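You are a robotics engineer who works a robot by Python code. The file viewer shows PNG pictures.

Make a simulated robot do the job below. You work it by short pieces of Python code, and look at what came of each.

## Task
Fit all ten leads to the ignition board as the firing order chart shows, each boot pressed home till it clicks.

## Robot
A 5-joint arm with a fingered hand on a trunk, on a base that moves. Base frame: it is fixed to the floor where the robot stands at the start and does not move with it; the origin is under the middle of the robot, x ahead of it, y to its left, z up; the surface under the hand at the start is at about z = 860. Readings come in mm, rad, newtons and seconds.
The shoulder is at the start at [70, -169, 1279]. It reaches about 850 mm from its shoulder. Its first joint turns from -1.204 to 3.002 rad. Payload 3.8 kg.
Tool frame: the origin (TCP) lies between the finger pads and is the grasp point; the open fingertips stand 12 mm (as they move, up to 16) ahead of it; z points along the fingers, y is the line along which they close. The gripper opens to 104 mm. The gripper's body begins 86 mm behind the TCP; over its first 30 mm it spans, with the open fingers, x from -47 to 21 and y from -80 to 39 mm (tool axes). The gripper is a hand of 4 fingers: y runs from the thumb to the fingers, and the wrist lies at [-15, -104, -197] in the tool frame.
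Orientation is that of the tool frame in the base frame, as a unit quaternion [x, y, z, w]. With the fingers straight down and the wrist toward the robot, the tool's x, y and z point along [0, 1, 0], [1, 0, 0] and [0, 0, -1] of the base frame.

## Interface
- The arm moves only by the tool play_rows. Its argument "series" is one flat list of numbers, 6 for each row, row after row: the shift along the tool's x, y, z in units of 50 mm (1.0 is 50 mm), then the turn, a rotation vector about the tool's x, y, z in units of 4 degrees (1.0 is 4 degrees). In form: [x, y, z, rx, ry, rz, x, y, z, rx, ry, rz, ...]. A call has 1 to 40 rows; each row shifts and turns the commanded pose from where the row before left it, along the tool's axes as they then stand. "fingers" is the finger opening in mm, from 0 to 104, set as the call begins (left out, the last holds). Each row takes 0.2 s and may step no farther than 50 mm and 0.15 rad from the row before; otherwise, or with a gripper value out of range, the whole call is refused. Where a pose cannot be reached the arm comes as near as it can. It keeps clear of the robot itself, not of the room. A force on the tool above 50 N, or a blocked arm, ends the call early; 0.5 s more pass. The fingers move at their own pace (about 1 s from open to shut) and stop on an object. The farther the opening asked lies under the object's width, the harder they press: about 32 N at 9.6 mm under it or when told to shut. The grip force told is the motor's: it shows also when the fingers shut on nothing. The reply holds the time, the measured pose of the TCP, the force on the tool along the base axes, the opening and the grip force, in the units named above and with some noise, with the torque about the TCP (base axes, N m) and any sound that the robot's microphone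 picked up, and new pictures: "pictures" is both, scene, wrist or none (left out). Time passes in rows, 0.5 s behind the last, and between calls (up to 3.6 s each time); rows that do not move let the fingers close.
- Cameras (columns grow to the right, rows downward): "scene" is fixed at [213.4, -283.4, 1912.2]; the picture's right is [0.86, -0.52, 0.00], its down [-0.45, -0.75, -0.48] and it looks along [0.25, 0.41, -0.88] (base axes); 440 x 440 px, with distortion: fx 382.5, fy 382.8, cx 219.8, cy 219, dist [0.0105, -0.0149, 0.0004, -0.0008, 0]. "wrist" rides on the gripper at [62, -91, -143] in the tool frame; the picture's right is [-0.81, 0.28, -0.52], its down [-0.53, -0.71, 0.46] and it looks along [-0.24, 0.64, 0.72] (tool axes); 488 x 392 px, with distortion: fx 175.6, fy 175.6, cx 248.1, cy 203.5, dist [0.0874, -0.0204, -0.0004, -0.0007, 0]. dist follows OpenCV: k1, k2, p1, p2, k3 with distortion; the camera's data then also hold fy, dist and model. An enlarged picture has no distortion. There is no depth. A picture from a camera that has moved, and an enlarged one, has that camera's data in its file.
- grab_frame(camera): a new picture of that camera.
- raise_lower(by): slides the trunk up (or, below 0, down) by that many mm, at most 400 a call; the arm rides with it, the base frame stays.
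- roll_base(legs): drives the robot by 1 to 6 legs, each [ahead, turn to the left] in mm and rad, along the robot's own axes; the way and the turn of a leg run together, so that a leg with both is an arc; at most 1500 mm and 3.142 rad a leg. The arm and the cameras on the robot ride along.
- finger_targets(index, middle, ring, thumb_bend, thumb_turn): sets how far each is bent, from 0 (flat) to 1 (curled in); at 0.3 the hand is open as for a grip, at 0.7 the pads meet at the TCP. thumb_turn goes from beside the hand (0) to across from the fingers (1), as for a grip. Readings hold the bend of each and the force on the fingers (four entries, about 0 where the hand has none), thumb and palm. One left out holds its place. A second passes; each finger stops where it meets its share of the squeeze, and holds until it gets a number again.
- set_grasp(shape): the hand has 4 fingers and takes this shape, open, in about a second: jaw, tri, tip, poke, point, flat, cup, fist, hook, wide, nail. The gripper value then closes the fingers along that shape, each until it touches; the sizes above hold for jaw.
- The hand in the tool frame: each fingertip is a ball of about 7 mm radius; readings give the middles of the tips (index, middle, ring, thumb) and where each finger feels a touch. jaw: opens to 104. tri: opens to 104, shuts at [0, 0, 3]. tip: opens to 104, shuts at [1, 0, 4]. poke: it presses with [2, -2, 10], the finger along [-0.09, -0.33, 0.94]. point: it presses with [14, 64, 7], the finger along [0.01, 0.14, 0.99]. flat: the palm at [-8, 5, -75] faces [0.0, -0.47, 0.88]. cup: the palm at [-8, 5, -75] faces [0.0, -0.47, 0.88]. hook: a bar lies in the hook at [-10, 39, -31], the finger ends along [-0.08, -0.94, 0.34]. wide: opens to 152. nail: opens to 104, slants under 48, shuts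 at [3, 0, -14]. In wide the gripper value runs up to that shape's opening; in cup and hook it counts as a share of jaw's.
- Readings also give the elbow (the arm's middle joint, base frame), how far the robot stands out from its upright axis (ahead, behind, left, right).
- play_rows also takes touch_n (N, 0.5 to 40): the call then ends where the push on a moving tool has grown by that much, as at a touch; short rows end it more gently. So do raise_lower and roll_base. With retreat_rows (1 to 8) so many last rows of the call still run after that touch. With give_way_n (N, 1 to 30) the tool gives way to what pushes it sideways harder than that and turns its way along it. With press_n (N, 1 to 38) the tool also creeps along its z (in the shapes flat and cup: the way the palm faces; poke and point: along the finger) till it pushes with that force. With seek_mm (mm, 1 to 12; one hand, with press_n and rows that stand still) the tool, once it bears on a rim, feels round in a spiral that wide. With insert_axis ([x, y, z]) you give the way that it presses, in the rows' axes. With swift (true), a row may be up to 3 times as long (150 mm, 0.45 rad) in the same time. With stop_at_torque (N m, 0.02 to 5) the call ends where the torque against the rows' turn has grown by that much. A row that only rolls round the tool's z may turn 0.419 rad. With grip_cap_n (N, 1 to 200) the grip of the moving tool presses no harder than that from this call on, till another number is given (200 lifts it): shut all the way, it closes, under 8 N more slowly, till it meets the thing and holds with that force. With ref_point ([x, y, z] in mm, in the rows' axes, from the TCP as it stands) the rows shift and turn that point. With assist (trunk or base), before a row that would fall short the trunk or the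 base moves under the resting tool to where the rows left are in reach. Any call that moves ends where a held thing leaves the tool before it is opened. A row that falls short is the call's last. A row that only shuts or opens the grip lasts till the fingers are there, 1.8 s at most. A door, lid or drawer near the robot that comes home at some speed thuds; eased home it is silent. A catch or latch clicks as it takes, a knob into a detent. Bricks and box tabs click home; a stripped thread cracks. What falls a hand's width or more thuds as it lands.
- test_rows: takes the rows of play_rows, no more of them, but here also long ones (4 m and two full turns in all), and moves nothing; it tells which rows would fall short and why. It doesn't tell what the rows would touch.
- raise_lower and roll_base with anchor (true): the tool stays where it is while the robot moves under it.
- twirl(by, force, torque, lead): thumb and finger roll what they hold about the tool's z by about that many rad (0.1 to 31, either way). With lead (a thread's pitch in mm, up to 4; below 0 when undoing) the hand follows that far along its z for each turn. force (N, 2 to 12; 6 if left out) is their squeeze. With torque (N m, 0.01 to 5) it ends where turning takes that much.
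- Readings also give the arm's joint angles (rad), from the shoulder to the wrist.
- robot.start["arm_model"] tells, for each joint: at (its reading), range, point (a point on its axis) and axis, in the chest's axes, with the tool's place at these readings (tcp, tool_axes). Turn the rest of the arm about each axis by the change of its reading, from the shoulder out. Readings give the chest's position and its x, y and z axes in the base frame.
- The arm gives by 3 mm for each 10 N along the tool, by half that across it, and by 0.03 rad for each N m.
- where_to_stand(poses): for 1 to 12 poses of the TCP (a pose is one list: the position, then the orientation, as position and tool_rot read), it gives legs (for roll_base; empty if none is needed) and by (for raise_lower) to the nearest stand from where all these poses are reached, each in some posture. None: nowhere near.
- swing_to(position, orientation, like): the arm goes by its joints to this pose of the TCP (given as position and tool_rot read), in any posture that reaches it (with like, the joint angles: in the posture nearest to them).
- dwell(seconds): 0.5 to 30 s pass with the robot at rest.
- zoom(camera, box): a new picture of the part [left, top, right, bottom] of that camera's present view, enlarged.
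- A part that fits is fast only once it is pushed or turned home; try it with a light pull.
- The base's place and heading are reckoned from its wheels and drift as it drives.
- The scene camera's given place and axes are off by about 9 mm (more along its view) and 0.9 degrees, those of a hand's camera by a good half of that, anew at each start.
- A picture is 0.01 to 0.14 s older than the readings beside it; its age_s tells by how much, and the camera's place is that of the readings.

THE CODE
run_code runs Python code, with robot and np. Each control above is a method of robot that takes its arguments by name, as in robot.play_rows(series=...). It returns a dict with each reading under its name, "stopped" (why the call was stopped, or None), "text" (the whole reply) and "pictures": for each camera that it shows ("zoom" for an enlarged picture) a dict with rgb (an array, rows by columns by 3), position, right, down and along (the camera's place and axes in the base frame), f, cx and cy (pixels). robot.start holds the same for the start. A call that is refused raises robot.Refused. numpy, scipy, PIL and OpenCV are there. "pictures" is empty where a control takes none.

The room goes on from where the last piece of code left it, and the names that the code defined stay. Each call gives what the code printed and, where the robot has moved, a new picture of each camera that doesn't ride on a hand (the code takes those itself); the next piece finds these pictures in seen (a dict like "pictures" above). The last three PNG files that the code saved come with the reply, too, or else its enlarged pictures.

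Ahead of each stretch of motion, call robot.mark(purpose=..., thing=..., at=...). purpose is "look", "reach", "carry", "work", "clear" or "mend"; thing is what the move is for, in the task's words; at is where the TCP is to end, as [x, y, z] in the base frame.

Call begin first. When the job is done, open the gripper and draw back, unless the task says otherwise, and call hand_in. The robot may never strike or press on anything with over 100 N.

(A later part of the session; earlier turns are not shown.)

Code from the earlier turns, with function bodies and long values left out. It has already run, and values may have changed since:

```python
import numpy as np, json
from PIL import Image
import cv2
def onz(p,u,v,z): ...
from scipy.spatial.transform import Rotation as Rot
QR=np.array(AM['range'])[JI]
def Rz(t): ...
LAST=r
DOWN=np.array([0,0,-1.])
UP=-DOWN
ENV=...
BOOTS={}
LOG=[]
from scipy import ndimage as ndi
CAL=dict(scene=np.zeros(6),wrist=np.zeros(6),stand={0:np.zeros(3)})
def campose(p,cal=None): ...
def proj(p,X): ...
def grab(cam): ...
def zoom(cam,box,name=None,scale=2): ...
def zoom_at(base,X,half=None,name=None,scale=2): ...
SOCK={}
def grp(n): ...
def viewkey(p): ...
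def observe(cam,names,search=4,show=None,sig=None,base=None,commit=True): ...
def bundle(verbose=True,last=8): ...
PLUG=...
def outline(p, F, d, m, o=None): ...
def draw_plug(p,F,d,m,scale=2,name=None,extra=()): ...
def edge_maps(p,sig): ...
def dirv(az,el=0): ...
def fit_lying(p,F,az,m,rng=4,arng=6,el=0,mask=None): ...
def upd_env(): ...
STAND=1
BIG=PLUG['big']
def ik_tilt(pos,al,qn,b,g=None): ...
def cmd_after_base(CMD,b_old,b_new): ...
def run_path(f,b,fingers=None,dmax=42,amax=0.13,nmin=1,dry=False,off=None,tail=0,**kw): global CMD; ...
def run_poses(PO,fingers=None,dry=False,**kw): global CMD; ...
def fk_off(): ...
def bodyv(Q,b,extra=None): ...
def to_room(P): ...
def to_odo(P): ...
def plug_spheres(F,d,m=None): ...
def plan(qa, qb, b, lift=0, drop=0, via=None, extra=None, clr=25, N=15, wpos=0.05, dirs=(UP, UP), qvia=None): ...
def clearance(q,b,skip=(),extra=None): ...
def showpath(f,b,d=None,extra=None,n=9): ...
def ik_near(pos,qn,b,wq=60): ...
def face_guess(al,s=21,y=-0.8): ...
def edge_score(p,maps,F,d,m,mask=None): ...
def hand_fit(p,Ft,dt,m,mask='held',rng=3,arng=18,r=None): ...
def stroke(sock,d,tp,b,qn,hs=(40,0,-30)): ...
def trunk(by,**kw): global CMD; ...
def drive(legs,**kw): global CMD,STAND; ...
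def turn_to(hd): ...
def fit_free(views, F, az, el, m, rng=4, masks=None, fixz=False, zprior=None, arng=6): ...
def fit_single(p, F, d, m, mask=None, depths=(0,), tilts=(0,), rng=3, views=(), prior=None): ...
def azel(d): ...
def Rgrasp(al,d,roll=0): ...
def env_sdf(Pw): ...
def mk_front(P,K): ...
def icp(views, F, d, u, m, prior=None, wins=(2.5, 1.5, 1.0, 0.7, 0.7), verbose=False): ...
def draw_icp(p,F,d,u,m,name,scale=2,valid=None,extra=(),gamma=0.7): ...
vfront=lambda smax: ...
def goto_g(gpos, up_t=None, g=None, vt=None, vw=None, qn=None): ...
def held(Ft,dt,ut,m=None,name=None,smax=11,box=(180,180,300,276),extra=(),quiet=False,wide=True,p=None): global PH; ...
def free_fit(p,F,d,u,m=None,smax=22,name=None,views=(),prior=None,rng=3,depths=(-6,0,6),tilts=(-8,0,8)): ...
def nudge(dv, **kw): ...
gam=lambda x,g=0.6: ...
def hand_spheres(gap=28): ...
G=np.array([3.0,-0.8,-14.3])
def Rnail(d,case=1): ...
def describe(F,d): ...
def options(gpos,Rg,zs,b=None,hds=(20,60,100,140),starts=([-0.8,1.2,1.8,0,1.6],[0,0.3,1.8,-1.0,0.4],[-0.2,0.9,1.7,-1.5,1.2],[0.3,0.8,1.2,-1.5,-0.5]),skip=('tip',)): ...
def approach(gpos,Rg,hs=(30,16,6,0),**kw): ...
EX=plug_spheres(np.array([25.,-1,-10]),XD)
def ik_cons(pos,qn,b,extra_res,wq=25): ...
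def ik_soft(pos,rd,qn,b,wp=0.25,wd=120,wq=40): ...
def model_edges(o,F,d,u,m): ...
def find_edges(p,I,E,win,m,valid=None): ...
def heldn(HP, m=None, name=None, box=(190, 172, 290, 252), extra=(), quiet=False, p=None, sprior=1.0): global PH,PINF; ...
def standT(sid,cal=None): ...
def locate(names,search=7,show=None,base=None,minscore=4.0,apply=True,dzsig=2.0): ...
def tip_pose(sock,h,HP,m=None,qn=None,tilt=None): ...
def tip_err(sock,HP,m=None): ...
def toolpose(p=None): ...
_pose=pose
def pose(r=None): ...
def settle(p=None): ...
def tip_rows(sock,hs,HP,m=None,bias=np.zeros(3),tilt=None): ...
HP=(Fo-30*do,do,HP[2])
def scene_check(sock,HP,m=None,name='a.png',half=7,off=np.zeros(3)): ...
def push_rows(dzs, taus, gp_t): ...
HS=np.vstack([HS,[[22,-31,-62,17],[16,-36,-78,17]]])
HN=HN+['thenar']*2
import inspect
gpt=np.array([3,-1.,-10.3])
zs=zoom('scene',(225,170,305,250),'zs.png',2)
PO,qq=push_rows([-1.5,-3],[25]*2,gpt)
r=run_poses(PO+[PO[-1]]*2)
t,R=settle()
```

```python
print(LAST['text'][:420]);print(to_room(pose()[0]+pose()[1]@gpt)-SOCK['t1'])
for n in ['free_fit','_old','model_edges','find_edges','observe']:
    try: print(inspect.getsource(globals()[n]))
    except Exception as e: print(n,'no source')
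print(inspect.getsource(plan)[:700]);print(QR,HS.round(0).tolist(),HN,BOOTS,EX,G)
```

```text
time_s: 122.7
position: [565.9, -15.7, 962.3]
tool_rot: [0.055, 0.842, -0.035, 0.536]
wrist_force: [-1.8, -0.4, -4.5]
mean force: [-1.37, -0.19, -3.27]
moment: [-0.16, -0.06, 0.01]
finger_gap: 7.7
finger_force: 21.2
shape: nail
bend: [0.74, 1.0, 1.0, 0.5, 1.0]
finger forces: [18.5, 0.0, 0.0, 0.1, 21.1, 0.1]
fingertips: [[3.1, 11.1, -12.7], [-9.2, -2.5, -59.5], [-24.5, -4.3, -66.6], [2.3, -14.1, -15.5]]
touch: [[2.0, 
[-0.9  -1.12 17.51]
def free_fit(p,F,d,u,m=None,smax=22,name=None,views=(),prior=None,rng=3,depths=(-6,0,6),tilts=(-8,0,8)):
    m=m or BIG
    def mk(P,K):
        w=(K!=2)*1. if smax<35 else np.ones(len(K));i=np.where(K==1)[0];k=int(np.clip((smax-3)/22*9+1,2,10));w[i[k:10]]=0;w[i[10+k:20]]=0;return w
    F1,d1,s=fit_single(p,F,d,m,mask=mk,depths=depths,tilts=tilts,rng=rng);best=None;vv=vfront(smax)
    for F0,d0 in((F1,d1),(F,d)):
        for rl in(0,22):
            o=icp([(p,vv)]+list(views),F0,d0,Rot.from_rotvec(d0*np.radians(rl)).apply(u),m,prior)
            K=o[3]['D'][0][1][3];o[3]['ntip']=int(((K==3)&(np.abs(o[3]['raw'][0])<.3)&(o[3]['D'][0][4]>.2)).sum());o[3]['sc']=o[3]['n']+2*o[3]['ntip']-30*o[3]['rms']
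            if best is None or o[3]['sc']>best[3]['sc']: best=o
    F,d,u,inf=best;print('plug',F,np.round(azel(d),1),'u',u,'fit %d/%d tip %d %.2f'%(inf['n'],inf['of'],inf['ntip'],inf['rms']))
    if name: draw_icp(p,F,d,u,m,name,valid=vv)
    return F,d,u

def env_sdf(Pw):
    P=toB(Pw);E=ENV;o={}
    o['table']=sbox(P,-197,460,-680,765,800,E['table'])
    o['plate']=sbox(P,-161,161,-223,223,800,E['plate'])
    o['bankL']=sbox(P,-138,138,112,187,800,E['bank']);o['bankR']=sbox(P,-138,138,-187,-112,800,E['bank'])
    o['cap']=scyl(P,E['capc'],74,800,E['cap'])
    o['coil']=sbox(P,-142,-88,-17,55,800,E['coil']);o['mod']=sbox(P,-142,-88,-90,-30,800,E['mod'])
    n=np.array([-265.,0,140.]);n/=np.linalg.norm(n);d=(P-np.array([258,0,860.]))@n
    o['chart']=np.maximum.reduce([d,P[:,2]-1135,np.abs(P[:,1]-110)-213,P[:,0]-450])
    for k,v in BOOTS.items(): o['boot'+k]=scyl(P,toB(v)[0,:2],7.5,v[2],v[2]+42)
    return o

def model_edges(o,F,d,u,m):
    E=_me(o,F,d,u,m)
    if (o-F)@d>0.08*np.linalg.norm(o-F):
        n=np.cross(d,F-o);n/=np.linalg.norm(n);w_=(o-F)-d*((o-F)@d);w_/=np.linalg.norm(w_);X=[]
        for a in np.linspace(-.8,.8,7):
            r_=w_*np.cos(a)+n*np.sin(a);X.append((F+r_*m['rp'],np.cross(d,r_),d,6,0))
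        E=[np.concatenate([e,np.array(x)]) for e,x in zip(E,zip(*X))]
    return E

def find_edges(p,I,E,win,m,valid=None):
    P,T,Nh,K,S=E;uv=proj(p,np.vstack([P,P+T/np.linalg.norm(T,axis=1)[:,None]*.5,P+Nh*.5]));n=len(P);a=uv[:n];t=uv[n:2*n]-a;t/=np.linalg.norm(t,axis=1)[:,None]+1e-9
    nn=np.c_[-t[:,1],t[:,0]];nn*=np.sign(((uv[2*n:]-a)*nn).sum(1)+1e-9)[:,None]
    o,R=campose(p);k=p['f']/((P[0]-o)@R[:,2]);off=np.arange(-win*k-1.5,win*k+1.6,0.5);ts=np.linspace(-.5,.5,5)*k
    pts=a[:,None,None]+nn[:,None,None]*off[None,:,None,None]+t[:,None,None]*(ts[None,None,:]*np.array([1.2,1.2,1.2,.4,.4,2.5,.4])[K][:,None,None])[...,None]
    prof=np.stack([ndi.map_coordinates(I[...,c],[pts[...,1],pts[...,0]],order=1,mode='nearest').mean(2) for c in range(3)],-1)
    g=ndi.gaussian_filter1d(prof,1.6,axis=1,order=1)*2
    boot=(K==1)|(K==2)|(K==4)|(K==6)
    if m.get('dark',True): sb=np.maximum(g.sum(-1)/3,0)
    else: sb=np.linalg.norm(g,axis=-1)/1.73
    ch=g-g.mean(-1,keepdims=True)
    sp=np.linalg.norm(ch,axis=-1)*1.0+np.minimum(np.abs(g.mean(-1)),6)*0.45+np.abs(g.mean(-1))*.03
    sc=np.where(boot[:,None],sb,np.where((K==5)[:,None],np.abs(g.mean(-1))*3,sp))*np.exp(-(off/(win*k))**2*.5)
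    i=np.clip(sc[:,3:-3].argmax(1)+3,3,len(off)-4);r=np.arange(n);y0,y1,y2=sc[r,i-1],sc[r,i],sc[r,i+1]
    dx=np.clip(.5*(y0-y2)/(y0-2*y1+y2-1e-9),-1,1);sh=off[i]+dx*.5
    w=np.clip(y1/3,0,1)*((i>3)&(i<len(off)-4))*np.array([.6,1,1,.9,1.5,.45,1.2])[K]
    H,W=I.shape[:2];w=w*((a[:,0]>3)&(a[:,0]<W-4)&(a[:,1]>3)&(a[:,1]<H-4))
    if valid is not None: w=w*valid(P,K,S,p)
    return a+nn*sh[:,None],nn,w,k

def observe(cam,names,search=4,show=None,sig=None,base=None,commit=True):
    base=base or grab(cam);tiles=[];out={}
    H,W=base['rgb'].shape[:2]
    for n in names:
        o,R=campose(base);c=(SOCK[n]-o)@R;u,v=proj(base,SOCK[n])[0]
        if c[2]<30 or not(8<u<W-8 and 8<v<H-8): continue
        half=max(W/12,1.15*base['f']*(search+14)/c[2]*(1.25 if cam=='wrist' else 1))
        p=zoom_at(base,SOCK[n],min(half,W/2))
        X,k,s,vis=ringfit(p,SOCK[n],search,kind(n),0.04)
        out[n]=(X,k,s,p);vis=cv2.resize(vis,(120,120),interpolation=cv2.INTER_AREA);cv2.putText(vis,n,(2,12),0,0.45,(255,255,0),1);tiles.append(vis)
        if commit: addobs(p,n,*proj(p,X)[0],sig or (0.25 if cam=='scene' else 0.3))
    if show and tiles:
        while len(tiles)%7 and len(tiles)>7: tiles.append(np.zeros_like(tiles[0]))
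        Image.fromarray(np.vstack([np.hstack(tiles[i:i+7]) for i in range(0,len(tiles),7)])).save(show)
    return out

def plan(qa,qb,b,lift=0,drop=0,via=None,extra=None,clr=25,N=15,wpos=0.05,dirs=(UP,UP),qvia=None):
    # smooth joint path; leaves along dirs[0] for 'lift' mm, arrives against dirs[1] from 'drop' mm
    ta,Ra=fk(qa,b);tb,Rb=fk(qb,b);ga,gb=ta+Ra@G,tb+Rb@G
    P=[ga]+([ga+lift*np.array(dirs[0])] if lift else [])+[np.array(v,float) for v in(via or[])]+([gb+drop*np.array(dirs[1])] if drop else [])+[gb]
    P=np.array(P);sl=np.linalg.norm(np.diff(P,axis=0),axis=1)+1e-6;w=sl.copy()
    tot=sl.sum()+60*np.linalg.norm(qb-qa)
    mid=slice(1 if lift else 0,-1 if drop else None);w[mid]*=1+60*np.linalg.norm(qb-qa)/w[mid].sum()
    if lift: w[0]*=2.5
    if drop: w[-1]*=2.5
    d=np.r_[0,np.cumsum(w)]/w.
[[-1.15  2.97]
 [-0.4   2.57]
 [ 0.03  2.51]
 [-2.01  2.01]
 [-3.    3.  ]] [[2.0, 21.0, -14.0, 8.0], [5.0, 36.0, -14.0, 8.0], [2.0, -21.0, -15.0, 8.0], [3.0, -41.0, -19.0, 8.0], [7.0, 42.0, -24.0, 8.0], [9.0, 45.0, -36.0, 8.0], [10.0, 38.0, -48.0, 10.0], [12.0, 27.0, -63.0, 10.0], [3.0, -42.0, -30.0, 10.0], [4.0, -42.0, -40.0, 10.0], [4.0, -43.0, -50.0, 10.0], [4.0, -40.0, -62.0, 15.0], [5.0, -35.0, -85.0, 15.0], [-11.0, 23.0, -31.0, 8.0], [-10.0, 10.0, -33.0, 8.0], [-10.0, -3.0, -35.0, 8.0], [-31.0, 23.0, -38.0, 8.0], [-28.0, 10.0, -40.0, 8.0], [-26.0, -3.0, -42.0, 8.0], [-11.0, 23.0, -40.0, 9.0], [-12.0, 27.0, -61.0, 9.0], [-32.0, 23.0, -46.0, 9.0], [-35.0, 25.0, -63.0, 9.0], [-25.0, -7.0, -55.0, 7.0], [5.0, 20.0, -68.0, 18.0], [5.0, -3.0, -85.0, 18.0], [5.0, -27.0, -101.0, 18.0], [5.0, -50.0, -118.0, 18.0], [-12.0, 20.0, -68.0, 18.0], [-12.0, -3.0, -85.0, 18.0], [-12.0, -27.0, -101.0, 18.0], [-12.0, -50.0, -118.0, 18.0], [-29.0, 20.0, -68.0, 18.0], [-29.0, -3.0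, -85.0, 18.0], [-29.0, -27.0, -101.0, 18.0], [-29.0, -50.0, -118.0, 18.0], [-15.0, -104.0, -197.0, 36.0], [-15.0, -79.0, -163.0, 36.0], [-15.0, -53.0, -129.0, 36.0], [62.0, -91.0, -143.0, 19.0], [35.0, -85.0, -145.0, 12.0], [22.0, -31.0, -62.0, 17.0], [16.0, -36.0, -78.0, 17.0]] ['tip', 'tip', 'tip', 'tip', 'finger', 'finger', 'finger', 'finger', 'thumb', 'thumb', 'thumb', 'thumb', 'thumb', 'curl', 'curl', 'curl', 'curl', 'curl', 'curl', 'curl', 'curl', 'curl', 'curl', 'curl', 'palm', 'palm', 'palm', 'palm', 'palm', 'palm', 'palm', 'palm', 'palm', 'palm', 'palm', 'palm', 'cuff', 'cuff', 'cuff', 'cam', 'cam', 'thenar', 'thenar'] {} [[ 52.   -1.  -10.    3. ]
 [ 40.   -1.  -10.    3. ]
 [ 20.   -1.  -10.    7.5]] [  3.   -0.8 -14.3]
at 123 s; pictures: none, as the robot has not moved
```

```python
BOOTS['t1']=SOCK['t1']
print(ENV)
S1=grab('scene')
def lying_prior(h,zt=None,sz=0.4):
    zt=ENV['table'] if zt is None else zt
    return lambda F,d,u: np.r_[(F[2]-zt-h)/sz,d[2]/0.02]
def scene_plug(tip,az,m=None,name=None,half=22,zt=None,rng=12):
    m=m or BIG;zt=ENV['table'] if zt is None else zt
    d=np.array([np.cos(np.radians(az)),np.sin(np.radians(az)),0]);F=np.r_[tip[:2],zt+m['h']]-d*m['pin']
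    p=zoom_at(S1,F,half)
    # coarse: match a dark bar
    I=p['rgb'].astype(float);Gy=I.mean(2);best=None
    if m.get('dark',True): Sc=np.clip(70-Gy,0,40)/40-0.5
    else: Sc=m['col'](I)-0.5
    ss,tt=np.meshgrid(np.linspace(1,36,15),np.linspace(-1,1,5));ww=np.where(ss<m['st'],m['rb']-1,m['re']);
    so,to=np.meshgrid(np.linspace(-4,30,12),[-1,1])
    for da in range(-24,25,4):
        dd=Rz(np.radians(da))@d;n=np.cross(UP,dd)
        Pin=-ss.ravel()[:,None]*dd+(tt*ww).ravel()[:,None]*n
        Pout=np.vstack([-so.ravel()[:,None]*dd+to.ravel()[:,None]*n*(m['rb']+2.5),[dd*3+n*k for k in(-6,-5,5,6)]*3])
        for dx in np.arange(-rng,rng+.1,1.5):
            for dy in np.arange(-rng,rng+.1,1.5):
                c=F+[dx,dy,0];uv=proj(p,np.vstack([c+Pin,c+Pout]));v=ndi.map_coordinates(Sc,[uv[:,1],uv[:,0]],order=0,mode='nearest')
                s=v[:len(Pin)].mean()-v[len(Pin):].mean()
                if best is None or s>best[0]: best=(s,c,dd)
    _,F,d=best
    F,d,u,inf=icp([(p,None)],F,d,UP.copy(),m,lying_prior(m['h'],zt))
    im=draw_icp(p,F,d,u,m,name,0.8)
    print('face',F,'az %.1f'%azel(d)[0],'fit %d/%d %.2f'%(inf['n'],inf['of'],inf['rms']))
    return (F,d,u),im
PL={};ims=[]
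for n,tp in dict(L2=(275,441),L3=(301,521),L4=(275,566),L5=(263,617),L6=(219,677)).items():
    PL[n],im=scene_plug(np.array(tp)+[-9,9],185);ims.append(im)
Image.fromarray(np.hstack(ims)).save('a.png')
```

```text
{'bo': array([469.97, -23.65]), 'ba': np.float64(0.12889279507981738), 'table': 860.0, 'plate': 877.0, 'bank': np.float64(921.9294132600343), 'cap': np.float64(946.8631144389947), 'coil': np.float64(922.2548813734464), 'mod': np.float64(919.6349577946074), 'capc': array([39.81,  0.12])}
face [294.76 444.23 867.5 ] az -172.7 fit 61/77 0.12
face [317.84 524.17 867.34] az -174.7 fit 79/89 0.12
face [294.31 570.15 867.44] az -172.0 fit 70/82 0.12
face [281.36 623.37 867.5 ] az -172.0 fit 67/83 0.12
face [237.2  680.57 867.51] az -171.2 fit 67/91 0.14
at 123 s; pictures: a.png
```

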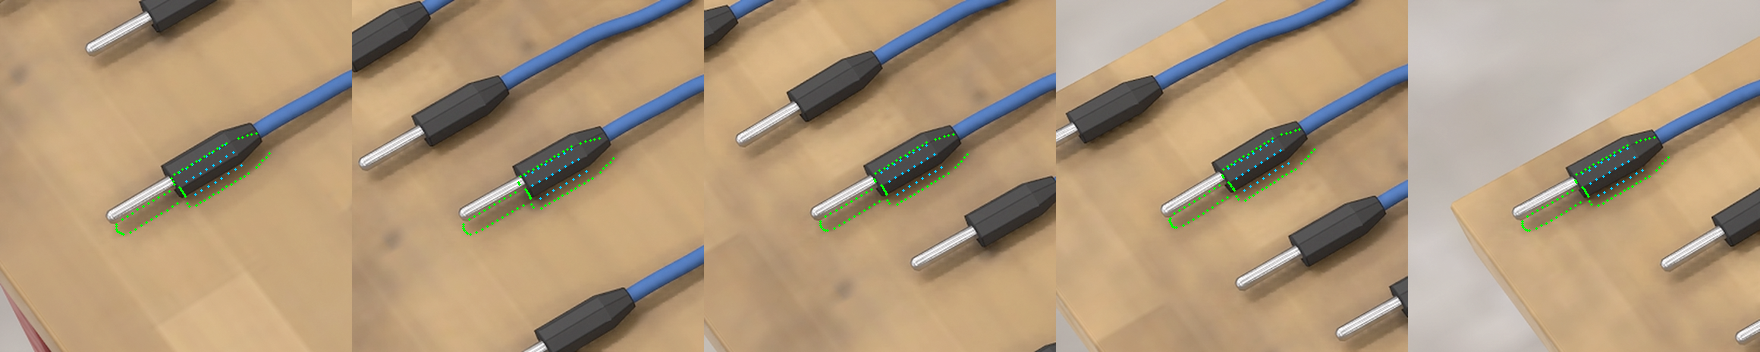

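```python
def scene_plug(tip,az,m=None,name=None,half=22,zt=None,rng=14,daz=16):
    m=m or BIG;zt=ENV['table'] if zt is None else zt
    d=np.array([np.cos(np.radians(az)),np.sin(np.radians(az)),0]);F=np.r_[tip[:2],zt+m['h']]-d*m['pin']
    p=zoom_at(S1,F,half)
    I=p['rgb'].astype(float);best=None
    if m.get('dark',True): Sc=np.clip((75-I.max(2))/25,0,1)
    else: Sc=m['col'](I)
    Sc=ndi.gaussian_filter(Sc,2)
    ss,tt=np.meshgrid(np.linspace(1,38,15),np.linspace(-1,1,5));ww=np.interp(ss,[0,m['st'],m['L']],[m['rb']-1,m['rb']-1,m['re']-1])
    so,to=np.meshgrid(np.linspace(0,40,12),[-1,1]);wo=np.interp(so,[0,m['st'],m['L']],[m['rb'],m['rb'],m['re']])+1.5
    for da in np.arange(-daz,daz+1,4):
        dd=Rz(np.radians(da))@d;n=np.cross(UP,dd)
        Pin=-ss.ravel()[:,None]*dd+(tt*ww).ravel()[:,None]*n
        Pout=np.vstack([-so.ravel()[:,None]*dd+(to*wo).ravel()[:,None]*n,[dd*2+n*k for k in(-6,-5,5,6)]*2])
        gx,gy=np.meshgrid(np.arange(-rng,rng+.1,1.),np.arange(-rng,rng+.1,1.));C=F+np.c_[gx.ravel(),gy.ravel(),0*gx.ravel()]
        A=np.vstack([Pin,Pout]);uv=proj(p,(C[:,None]+A[None]).reshape(-1,3));v=ndi.map_coordinates(Sc,[uv[:,1],uv[:,0]],order=0,mode='nearest').reshape(len(C),-1)
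        s=v[:,:len(Pin)].mean(1)-v[:,len(Pin):].mean(1);i=s.argmax()
        if best is None or s[i]>best[0]: best=(s[i],C[i],dd)
    _,F,d=best
    F,d,u,inf=icp([(p,None)],F,d,UP.copy(),m,lying_prior(m['h'],zt),(1.5,1,.8,.7))
    im=draw_icp(p,F,d,u,m,name,0.8)
    print('face',F,'az %.1f'%azel(d)[0],'score %.2f fit %d/%d %.2f'%(best[0],inf['n'],inf['of'],inf['rms']))
    return (F,d,u),im
PL={};ims=[]
for n,tp in dict(L2=(275,441),L3=(301,521),L4=(275,566),L5=(263,617),L6=(219,677)).items():
    PL[n],im=scene_plug(np.array(tp)+[-9,9],185);ims.append(im)
Image.fromarray(np.hstack(ims)).save('a.png')
```

```text
face [294.93 444.64 867.39] az -161.2 score 0.59 fit 37/73 0.14
face [320.04 524.   867.4 ] az -162.4 score 0.57 fit 32/79 0.11
face [294.21 570.06 867.45] az -172.4 score 0.55 fit 69/83 0.12
face [280.99 623.22 867.56] az -172.5 score 0.55 fit 53/87 0.14
face [237.62 680.32 867.47] az -167.4 score 0.56 fit 56/90 0.11
at 123 s; pictures: a.png
```

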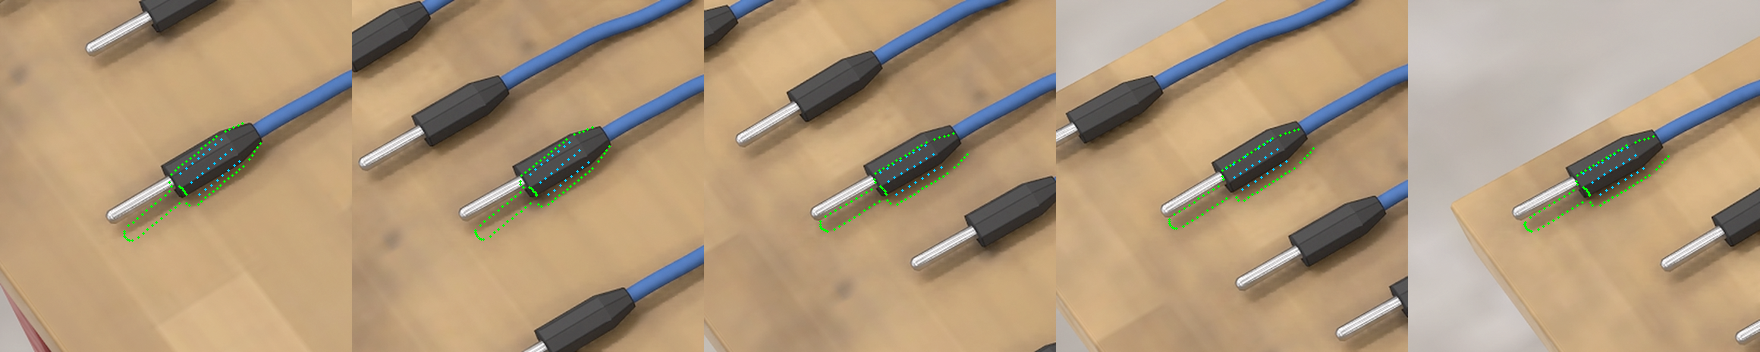

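```python
p=zoom_at(S1,PL['L2'][0],22)
I=p['rgb'];print(I.shape,I[240,260],I[225,240],I[270,250],I[100,100])
Sc=np.clip((75-I.max(2).astype(float))/25,0,1)
Image.fromarray(np.hstack([I,np.repeat((Sc*255).astype(np.uint8)[...,None],3,2)])).save('a.png')
```

```text
(440, 440, 3) [155 120  79] [71 52 33] [187 147  98] [180 141  96]
at 123 s; pictures: a.png
```

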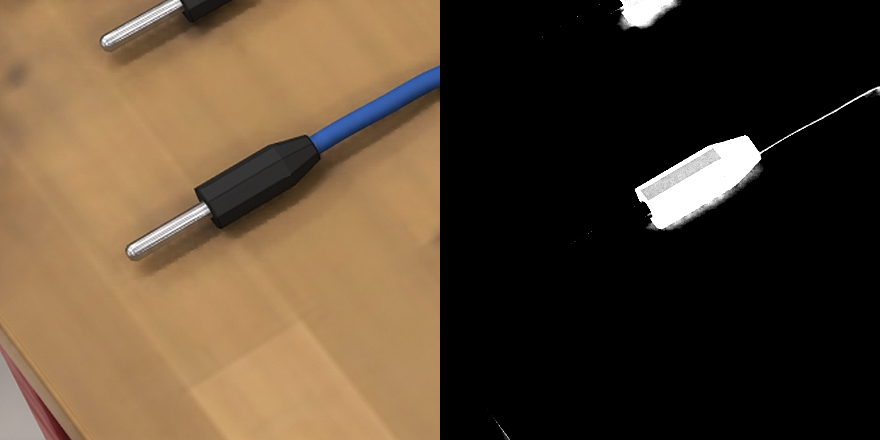

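```python
def colmask(I,m):
    I=I.astype(float);r,g,b=I[...,0],I[...,1],I[...,2]
    if m.get('col')=='red': return np.clip((r/(g+b+20)-.95)/.3,0,1)*np.clip((r-b)/30,0,1)*np.clip((1.55-(g+10)/(b+10))/.2,0,1)
    if m.get('col')=='green': return np.clip((g-r-5)/15,0,1)
    return np.clip((80-I.max(2))/15,0,1)*np.clip((20-(r-b))/8,0,1)*np.clip((16-(b-r))/8,0,1)
def coarse_plug(p,F,d,m,rng=14,daz=16,step=1.,smax=40):
    Sc=ndi.gaussian_filter(colmask(p['rgb'],m),1.5);O=campose(p)[0];best=None
    ss,tt=np.meshgrid(np.linspace(1,smax-2,15),np.linspace(-1,1,5));ww=np.interp(ss,[0,m['st'],m['L']],[m['rb']-1,m['rb']-1,m['re']-1])
    so,to=np.meshgrid(np.linspace(0,smax,12),[-1,1]);wo=np.interp(so,[0,m['st'],m['L']],[m['rb'],m['rb'],m['re']])+1.2
    for da in np.arange(-daz,daz+1,4):
        dd=Rz(np.radians(da))@d;v=(F-O)/np.linalg.norm(F-O);n=np.cross(v,dd);n/=np.linalg.norm(n);e=abs(v@dd)/np.sqrt(1-(v@dd)**2)
        Pin=-ss.ravel()[:,None]*dd+(tt*ww).ravel()[:,None]*n
        Pout=np.vstack([-so.ravel()[:,None]*dd+(to*wo).ravel()[:,None]*n,[dd*(1.5+e*5.5)+n*k for k in(-5.5,-4.5,4.5,5.5)]*2])
        gx,gy=np.meshgrid(np.arange(-rng,rng+.1,step),np.arange(-rng,rng+.1,step));C=F+np.c_[gx.ravel(),gy.ravel(),0*gx.ravel()]
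        A=np.vstack([Pin,Pout]);uv=proj(p,(C[:,None]+A[None]).reshape(-1,3));v=ndi.map_coordinates(Sc,[uv[:,1],uv[:,0]],order=0,mode='nearest').reshape(len(C),-1)
        s=v[:,:len(Pin)].mean(1)-v[:,len(Pin):].mean(1);i=s.argmax()
        if best is None or s[i]>best[0]: best=(s[i],C[i],dd)
    return best
def scene_plug(tip,az,m=None,name=None,half=22,zt=None,rng=14,daz=16):
    m=m or BIG;zt=ENV['table'] if zt is None else zt
    d=np.array([np.cos(np.radians(az)),np.sin(np.radians(az)),0]);F=np.r_[tip[:2],zt+m['h']]-d*m['pin']
    p=zoom_at(S1,F,half);sc,F,d=coarse_plug(p,F,d,m,rng,daz)
    F,d,u,inf=icp([(p,None)],F,d,UP.copy(),m,lying_prior(m['h'],zt),(1.5,1,.8,.7))
    im=draw_icp(p,F,d,u,m,name,0.8)
    print('face',F,'az %.1f'%azel(d)[0],'score %.2f fit %d/%d %.2f'%(sc,inf['n'],inf['of'],inf['rms']))
    return (F,d,u),im
PL={};ims=[]
for n,tp in dict(L2=(275,441),L3=(301,521),L4=(275,566),L5=(263,617),L6=(219,677)).items():
    PL[n],im=scene_plug(np.array(tp)+[-9,9],185);ims.append(im)
Image.fromarray(np.hstack(ims)).save('a.png')
```

```text
face [293.19 451.02 867.4 ] az -173.4 score 0.95 fit 81/89 0.07
face [318.69 531.01 867.45] az -173.6 score 0.93 fit 86/98 0.10
face [292.73 576.88 867.47] az -172.3 score 0.94 fit 86/98 0.10
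face [279.92 630.08 867.49] az -170.2 score 0.92 fit 94/98 0.10
face [235.59 687.54 867.42] az -172.7 score 0.93 fit 91/100 0.11
at 123 s; pictures: a.png
```

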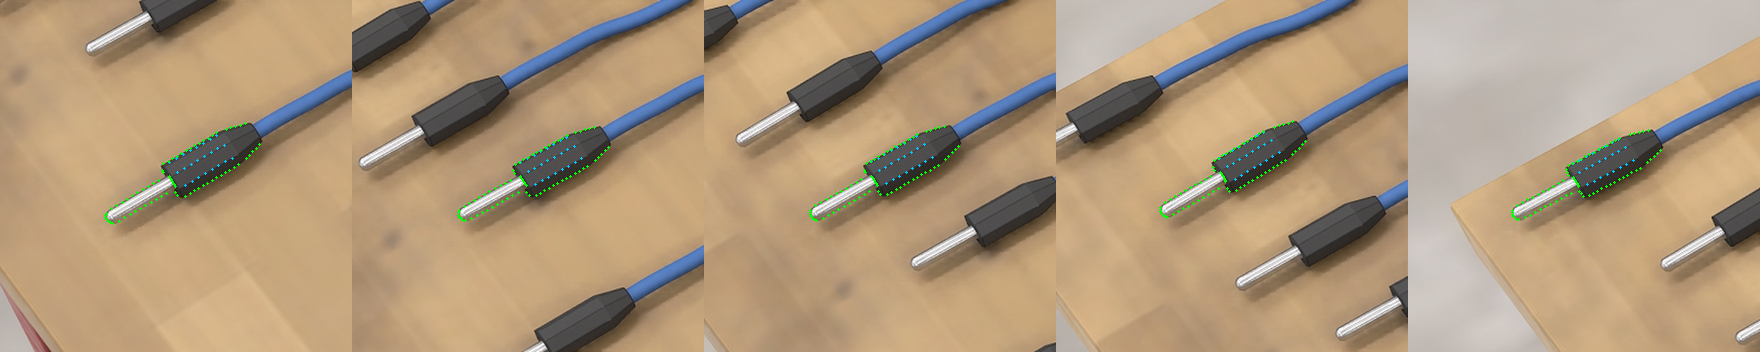

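```python
for i,l in enumerate(LOG):
    if l.get('shape')=='nail' and l['time_s']<100:
        t,R=_pose(l);print(i,l['time_s'],(t+R@G).round(1),np.round(azel(R[:,2]),0),l['wrist_force'],l['finger_gap'],l['finger_force'],l['fingertips'][0],l['fingertips'][3],l.get('touch'),str(l['stopped'])[:30])
def Rlean(d,tau,case=1): return Rnail(d,case)@Rot.from_rotvec([0,np.radians(tau)*case,0]).as_matrix()
F,d,u=PL['L2'];gp=F-d*22+[0,0,3]
for tau in(0,20):
    print(tau);op=options(gp,Rlean(d,tau),(1478,1380,1280))
```

```text
25 63.9 [ 516.   156.1 1039. ] [ -5. -35.] [-0.4, -0.3, -0.2] 94.6 0.0 [1.4, 50.2, 4.1] [-0.3, -52.3, 2.5] None None
26 66.2 [ 516.   156.1 1039. ] [ -5. -35.] [0.2, 0.2, -0.6] 28.2 0.1 [1.9, 21.3, -14.0] [1.2, -22.3, -15.6] None None
27 67.6 [ 516.   156.1 1039. ] [ -5. -35.] [-0.3, 0.1, -1.5] 11.5 0.1 [3.7, 11.7, -13.6] [3.1, -13.8, -14.9] None None
28 70.2 [ 221.7  491.8 1039.4] [ 44. -35.] [0.7, -0.1, 0.4] 11.5 0.1 [3.2, 12.7, -13.5] [3.1, -13.8, -14.9] None None
29 74.6 [517.8 516.6 917.2] [-176.  -90.] [-0.2, -0.5, 0.8] 30.1 0.2 [2.1, 22.1, -13.9] [1.3, -23.6, -15.4] None None
30 75.8 [529.6 509.9 871.2] [-110.  -90.] [-0.2, 0.3, -0.9] 30.1 0.0 [2.1, 22.1, -13.9] [1.3, -23.6, -15.4] None None
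31 76.5 [529.8 510.9 874.6] [-110.  -90.] [-0.5, -0.2, 0.5] 21.4 0.0 [3.2, 15.4, -13.4] [2.3, -17.8, -14.6] None None
32 77.7 [530.  511.  874.9] [-110.  -90.] [0.5, -0.3, 0.6] 8.3 14.0 [2.7, 10.7, -13.2] [2.7, -15.5, -13.3] [[-0.6, 6.1, -9.3], None, None, [0.5, -8.9, -9.2]] None
33 80.7 [ 504.3  496.  1025.1] [-139.  -90.] [0.2, -1.4, -1.0] 8.2 14.0 [2.7, 10.7, -13.2] [2.9, -15.0, -15.3] [[-0.7, 5.7, -9.7], None, None, [0.3, -9.3, -9.5]] None
34 82.9 [ 504.9  498.6 1163.1] [-139.  -90.] [-0.1, 0.6, -0.1] 8.7 14.3 [2.7, 10.7, -13.2] [2.9, -15.0, -15.3] [[0.3, 5.4, -8.6], None, None, [1.3, -9.4, -8.9]] None
35 86.1 [ 336.7  496.6 1264.2] [ 60. -63.] [1.4, -0.1, 0.0] 8.7 13.5 [2.7, 10.7, -13.2] [2.9, -14.9, -14.3] [[-0.4, 6.2, -9.7], None, None, [1.2, -8.6, -9.6]] None
36 92.2 [ 573.8  171.2 1263. ] [ 21. -63.] [0.0, 0.0, 0.5] 8.9 13.6 [2.7, 10.7, -13.2] [2.1, -15.4, -15.0] [[-0.3, 5.6, -9.2], None, None, [0.5, -9.1, -9.7]] None
0
0 z 1478 hd 123.8 [-0.7   0.8   1.33 -0.14  1.15] e 0.0 (12.0, 'finger', 'table')
1 z 1380 hd 115.2 [-0.86  1.13  1.73 -0.37  1.39] e 0.0 (12.0, 'finger', 'table')
2 z 1280 hd 102.9 [-0.93  1.66  2.01 -0.5   1.75] e 0.0 (12.0, 'finger', 'table')
20
0 z 1478 hd 131.8 [-0.73  0.78  0.94  0.46  1.46] e 0.0 (12.3, 'curl', 'table')
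1 z 1380 hd 116.4 [-0.88  1.13  1.49  0.14  1.62] e 0.0 (12.3, 'curl', 'table')
2 z 1280 hd 102.3 [-0.88  1.55  1.8  -0.01  1.85] e 0.0 (12.3, 'curl', 'table')
at 123 s; pictures: none, as the robot has not moved
```

```python
for i,l in enumerate(LOG[:25]):
    t,R=_pose(l)
    if t[2]<930: 
        ft=np.array(l['fingertips']);print(i,l['time_s'],l['shape'],t.round(1),np.round(azel(R[:,2]),0),'low tips',((ft@R.T+t)[[0,3],2]).round(1),l['wrist_force'],l['finger_gap'],l['finger_force'],l.get('touch'),str(l['stopped'])[:40])
import linecache
ks=[k for k in linecache.cache if 'piece' in k or 'code' in k or k.startswith('<')];print(ks[-50:])
```

```text
3 13.0 tip [316.6 390.3 910.7] [-160.  -55.] low tips [907.9 908.7] [-0.1, -0.7, -0.3] 36.8 0.1 None None
4 15.7 tip [317.7 387.7 872.1] [179. -55.] low tips [869.3 870.2] [0.2, -0.2, 0.4] 37.1 0.0 [None, None, None, [-5.6, -27.6, 10.4]] stopped in row 9: the force on the tool 
5 17.4 tip [317.2 388.2 872.2] [179. -55.] low tips [870.  870.8] [-0.1, 0.3, 0.2] 15.3 14.4 [[1.0, 7.8, 3.6], None, None, [-0.5, -7.8, 3.0]] None
13 36.3 tri [178.7 555.1 900.9] [-16. -88.] low tips [896.4 898. ] [0.8, -0.4, 0.3] 36.2 0.0 None None
14 37.7 tri [178.9 553.8 860.9] [-12. -86.] low tips [856.  858.1] [-1.4, -0.4, 0.4] 36.2 0.1 None None
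15 38.4 tri [181.5 554.2 855.7] [-10. -86.] low tips [850.9 852.9] [-0.6, 0.9, 0.0] 36.2 0.1 None None
16 40.3 tri [181.7 554.3 855.7] [-10. -86.] low tips [850.8 853.3] [0.0, -0.8, 0.2] 7.7 32.0 [[8.7, 6.3, 3.8], [-7.5, 5.5, 2.9], None, [2.7, -10.0, 2.3]] None
17 41.8 tri [181.6 554.4 855.8] [-10. -86.] low tips [851.  853.3] [-0.5, 0.1, 0.0] 6.6 22.2 [[9.8, 5.1, 4.0], [-6.3, 5.9, 3.0], None, [0.3, -10.5, 2.1]] None
18 42.6 tri [181.6 554.4 855.7] [-11. -86.] low tips [852.5 853.3] [0.2, 0.0, 0.1] 9.3 21.9 [[4.6, 5.8, 3.9], [-11.7, 3.1, 0.6], None, [-0.2, -9.7, 1.3]] None
19 44.3 tri [181.6 554.4 855.9] [-10. -86.] low tips [851.4 852.1] [0.3, -1.4, 0.2] 28.9 0.2 None None
20 44.9 tri [177.2 551.4 856. ] [ -8. -86.] low tips [851.5 852.1] [0.2, 0.4, 0.1] 29.2 0.1 None None
21 46.6 tri [177.  551.5 855.6] [-10. -86.] low tips [849.6 853. ] [0.3, -0.1, 0.0] 8.7 11.8 [[7.8, 5.3, 6.3], [-9.2, 6.0, 2.8], None, [-0.2, -9.8, 2.4]] None
22 49.1 tri [177.  551.5 855.6] [-10. -86.] low tips [849.6 853. ] [-0.4, 0.0, 0.2] 8.7 12.1 [[8.2, 4.7, 7.0], [-9.1, 5.8, 3.4], None, [-0.4, -10.1, 2.9]] None
['code39', 'code40', 'code41', 'code42', 'code43', 'code44', 'code45', 'code46', 'code47', 'code48', 'code49', 'code50', 'code51', 'code52', 'code53', 'code54', 'code55', 'code56', 'code57', 'code58', 'code59', 'code60', 'code61', 'code62', 'code63', 'code64', 'code65', 'code66', 'code67', 'code68', 'code69', 'code70', 'code71', 'code72', 'code73', 'code74', 'code75', 'code76', 'code77', 'code78', 'code79', 'code80', 'code81', 'code82', 'code83', 'code84', 'code85', 'code86', 'code87', 'code88']
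at 123 s; pictures: none, as the robot has not moved
```

```python
l=LOG[4];t,R=_pose(l);print(t+R@np.array(l['touch'][3]));l=LOG[5];t,R=_pose(l);print(t+R@np.array(l['touch'][3]),t+R@np.array(l['touch'][0]))
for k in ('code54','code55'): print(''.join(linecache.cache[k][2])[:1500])
```

```text
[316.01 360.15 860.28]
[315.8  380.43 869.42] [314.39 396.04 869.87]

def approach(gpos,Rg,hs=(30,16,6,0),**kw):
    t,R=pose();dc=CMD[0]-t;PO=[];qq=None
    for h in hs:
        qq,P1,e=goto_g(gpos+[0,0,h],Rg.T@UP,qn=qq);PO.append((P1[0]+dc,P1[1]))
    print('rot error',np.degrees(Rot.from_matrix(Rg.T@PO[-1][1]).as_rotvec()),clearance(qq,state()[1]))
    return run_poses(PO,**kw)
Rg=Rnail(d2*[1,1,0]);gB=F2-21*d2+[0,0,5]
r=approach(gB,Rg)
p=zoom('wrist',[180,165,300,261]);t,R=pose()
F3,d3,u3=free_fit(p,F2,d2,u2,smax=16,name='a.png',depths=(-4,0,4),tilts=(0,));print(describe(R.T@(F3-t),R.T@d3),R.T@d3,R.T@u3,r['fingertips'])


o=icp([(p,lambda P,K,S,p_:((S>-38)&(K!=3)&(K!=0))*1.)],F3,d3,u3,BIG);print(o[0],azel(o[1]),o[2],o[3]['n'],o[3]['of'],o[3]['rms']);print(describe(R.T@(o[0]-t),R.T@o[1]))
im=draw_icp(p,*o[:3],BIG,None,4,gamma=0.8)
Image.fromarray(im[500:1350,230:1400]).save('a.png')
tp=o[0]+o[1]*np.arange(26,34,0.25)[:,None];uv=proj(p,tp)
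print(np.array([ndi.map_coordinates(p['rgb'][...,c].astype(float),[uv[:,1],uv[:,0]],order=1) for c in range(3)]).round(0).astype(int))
at 123 s; pictures: none, as the robot has not moved
```

```python
from scipy.optimize import minimize
HARD=lambda P: np.min([v for k,v in env_sdf(P).items() if not k.startswith(('boot','cord'))],axis=0)
def rod(P0,d0,ell=80,mp=350,L=355,N=20,tip=None,end=None,init=None,dirh=None,m=None,rcord=3.3):
    # cord from P0 leaving along d0. tip: pin tip of the free plug rests there; end=(boot rear, direction into the boot): clamped
    m=m or BIG;ds=L/N;Lp=m['L']+m['pin'];seg=np.r_[np.full(N,ds),m['L']/2,m['L']/2,m['pin']];EI=ell**3
    wt=np.r_[np.full(N-1,ds),ds/2,mp,0,0];rad=np.r_[np.full(N,rcord),m['h'],m['h'],m['rp']]
    if init is None:
        tg=(tip if tip is not None else end[0] if end is not None else P0+np.array(dirh)*150-[0,0,100])
        e=DOWN if end is None else end[1];s=np.linspace(0,1,N+2)[:,None];k=L*.45
        B=(1-s)**3*P0+3*s*(1-s)**2*(P0+d0*k)+3*s*s*(1-s)*(tg-e*k)+s**3*tg;init=np.diff(B,axis=0)
    def nodes(T): return P0+np.cumsum(np.vstack([T[:N],T[N],T[N],T[N]])*seg[:,None],0)
    def f(x):
        V=x.reshape(-1,3);nv=np.linalg.norm(V,axis=1)[:,None];T=V/nv
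        if end is not None: T[N]=end[1]
        X=nodes(T);A=np.vstack([d0,T]);kk=np.full(N+1,EI/ds);kk[0]*=2;kk[-1]*=2;D=np.diff(A,axis=0)
        E=.5*(kk*(D*D).sum(1)).sum()+(wt*(X[:,2]-900)).sum();gT=kk[:,None]*D;gT[:-1]-=kk[1:,None]*D[1:]
        gX=np.zeros_like(X);gX[:,2]=wt
        if end is not None: r=X[N-1]-end[0];E+=150*r@r;gX[N-1]+=300*r
        else:
            if tip is not None: r=X[-1]-tip;E+=75*r@r;gX[-1]+=150*r
            sd=HARD(X)-rad;i=np.where(sd<0)[0]
            if len(i):
                g=np.stack([(HARD(X[i]+e_*.2)-HARD(X[i]-e_*.2))/.4 for e_ in np.eye(3)],1);E+=100*(sd[i]**2).sum();gX[i]+=200*sd[i,None]*g
        c=np.cumsum(gX[::-1],0)[::-1]*seg[:,None];gT[:N]+=c[:N];gT[N]+=c[N:].sum(0)
        if end is not None: gT[N]=0
        gV=(gT-T*(gT*T).sum(1)[:,None])/nv
        return E/1e4,gV.ravel()/1e4
    x0=init/np.linalg.norm(init,axis=1)[:,None]
    r=minimize(f,x0.ravel(),jac=True,method='L-BFGS-B',options=dict(maxiter=1500,maxcor=40,ftol=1e-12,gtol=1e-6));T=r.x.reshape(-1,3);T/=np.linalg.norm(T,axis=1)[:,None]
    if end is not None: T[N]=end[1]
    return np.vstack([P0,nodes(T)]),T
pz=zoom('scene',(225,170,315,260))
tipL1=onz(zs,167,279,863) if False else None
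tipL1=onz(zs,(167+.5)/2-.5,(279+.5)/2-.5,863);print(tipL1)
im=np.array(Image.fromarray(pz['rgb']).resize((880,880),Image.LANCZOS))
for ell,mp,c in((60,300,(255,0,0)),(85,300,(0,255,0)),(120,300,(255,255,0))):
    X,T=rod(SOCK['t1']+[0,0,40],UP,ell,mp,tip=tipL1);print(ell,X[:,2].max().round(),np.round(azel(T[-1])),X[-3].round())
    cv2.polylines(im,[(proj(pz,X)*2).astype(np.int32)],False,c,1)
Image.fromarray(im).save('a.png')
```

```text
[604.94 258.72 863.  ]
60 1005.0 [104.  -2.] [617. 210. 866.]
85 1019.0 [113.  -2.] [625. 213. 866.]
120 1069.0 [ 80. -54.] [600. 231. 902.]
at 123 s; pictures: a.png
```

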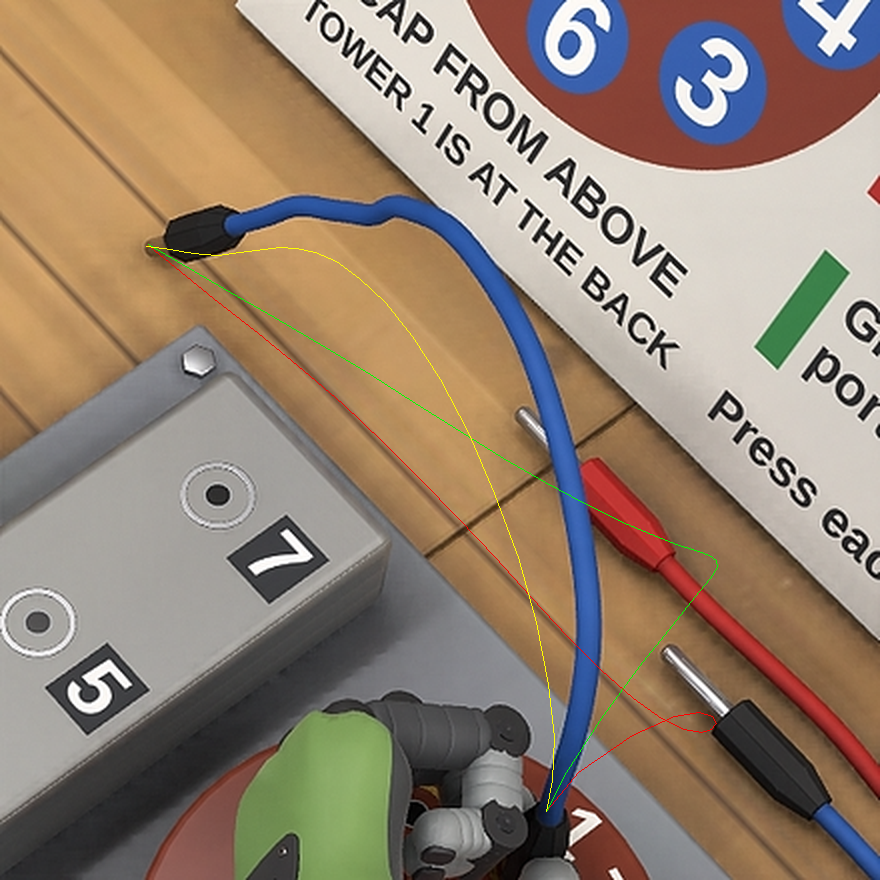

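```python
im=np.array(Image.fromarray(pz['rgb']).resize((880,880),Image.LANCZOS))
for ell,mp,c in((120,100,(255,0,0)),(150,300,(0,255,0)),(220,300,(255,255,0))):
    X,T=rod(SOCK['t1']+[0,0,40],UP,ell,mp,tip=tipL1);print(ell,X[:,2].max().round(),np.round(azel(T[-1])),X[-3].round())
    cv2.polylines(im,[(proj(pz,X)*2).astype(np.int32)],False,c,1)
Image.fromarray(im).save('a.png')
Fq,dq,uq=free_fit(zoom('scene',(232,184,260,204)),tipL1+[4,-15,25],np.array([-.15,.55,-.82]),np.array([1.,0,0]),smax=40,name='b.png',rng=6,prior=lambda F,d,u:np.r_[(F[2]+27*d[2]-863)/.5],depths=(0,),tilts=(-10,0,10))
```

```text
120 1067.0 [ 80. -62.] [601. 236. 906.]
150 1067.0 [ 80. -61.] [601. 236. 906.]
220 1066.0 [ 80. -64.] [601. 238. 908.]
plug [608.4  243.84 885.95] [ 98.3 -58. ] u [ 0.99 -0.08 -0.14] fit 82/90 tip 6 0.10
at 123 s; pictures: a.png, b.png
```

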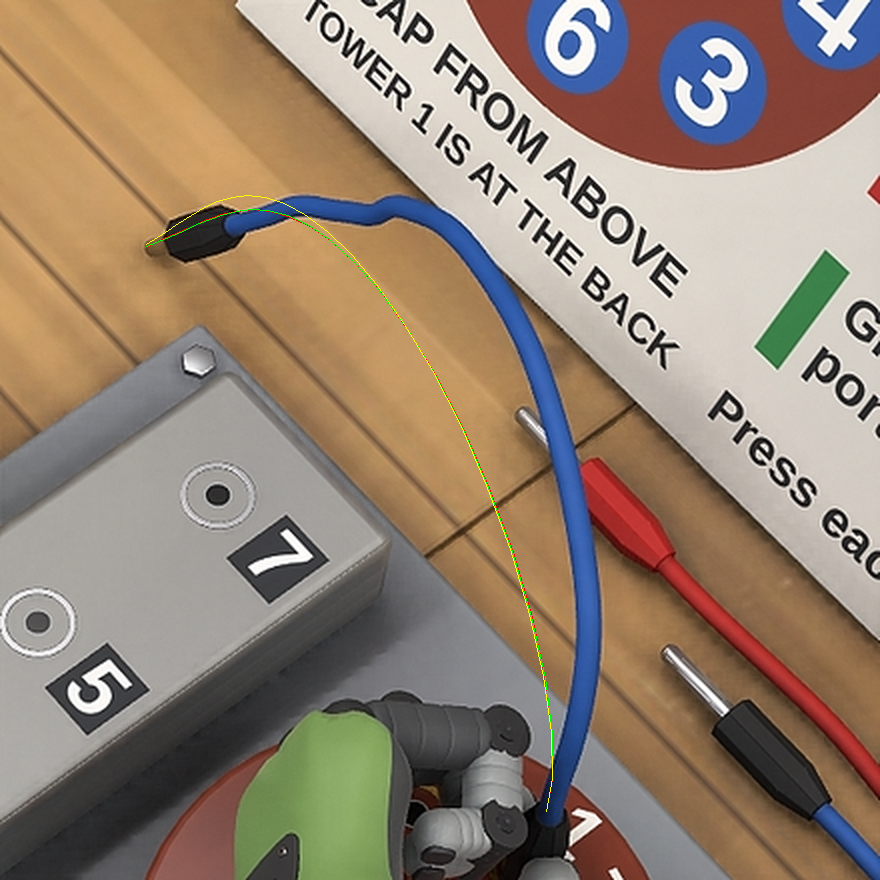

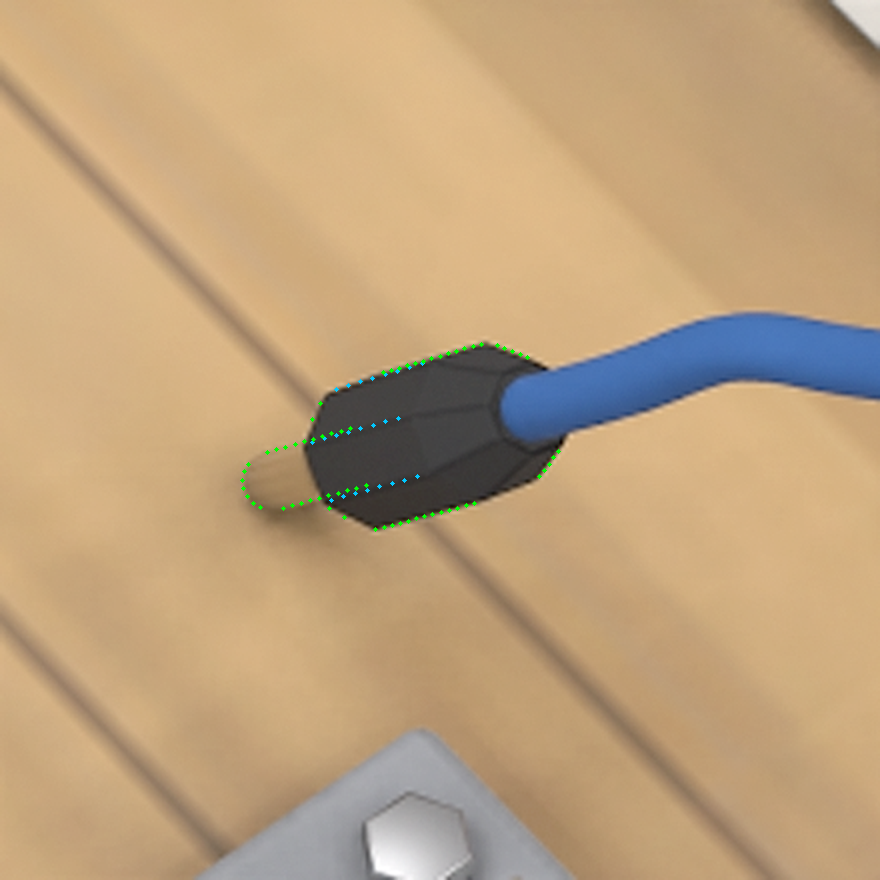

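```python
RED=dict(BIG,dark=False,col='red');GRN=dict(PLUG['green'],rc=6.3,dark=False,col='green')
ims=[]
for n,tp,az,m in (('redL',(678,137),100,RED),('redR',(725,-361),-85,RED),('b7L',(667,42),97,BIG),('b7R',(728,-454),-85,BIG),('b8N',(373,-282),187,BIG),('b8F',(868,-221),7,BIG)):
    print(n,end=' ');PL[n],im=scene_plug(np.array(tp,float),az,m);ims.append(im)
Image.fromarray(np.vstack([np.hstack(ims[:3]),np.hstack(ims[3:])])).save('a.png')
zoom('scene',(260,240,440,420),'b.png',2)
```

```text
redL face [676.49 113.49 867.31] az 96.1 score 0.86 fit 63/90 0.07
redR face [ 720.75 -323.26  867.29] az -88.3 score 0.97 fit 79/90 0.06
b7L face [666.79  19.84 867.32] az 96.5 score 0.99 fit 74/89 0.07
b7R face [ 721.56 -416.55  867.42] az -82.6 score 0.98 fit 79/92 0.07
b8N face [ 397.19 -272.83  867.22] az -172.6 score 0.72 fit 49/89 0.08
b8F face [ 833.4  -212.71  867.48] az 5.5 score 0.96 fit 43/67 0.12
at 123 s; pictures: a.png, b.png
```

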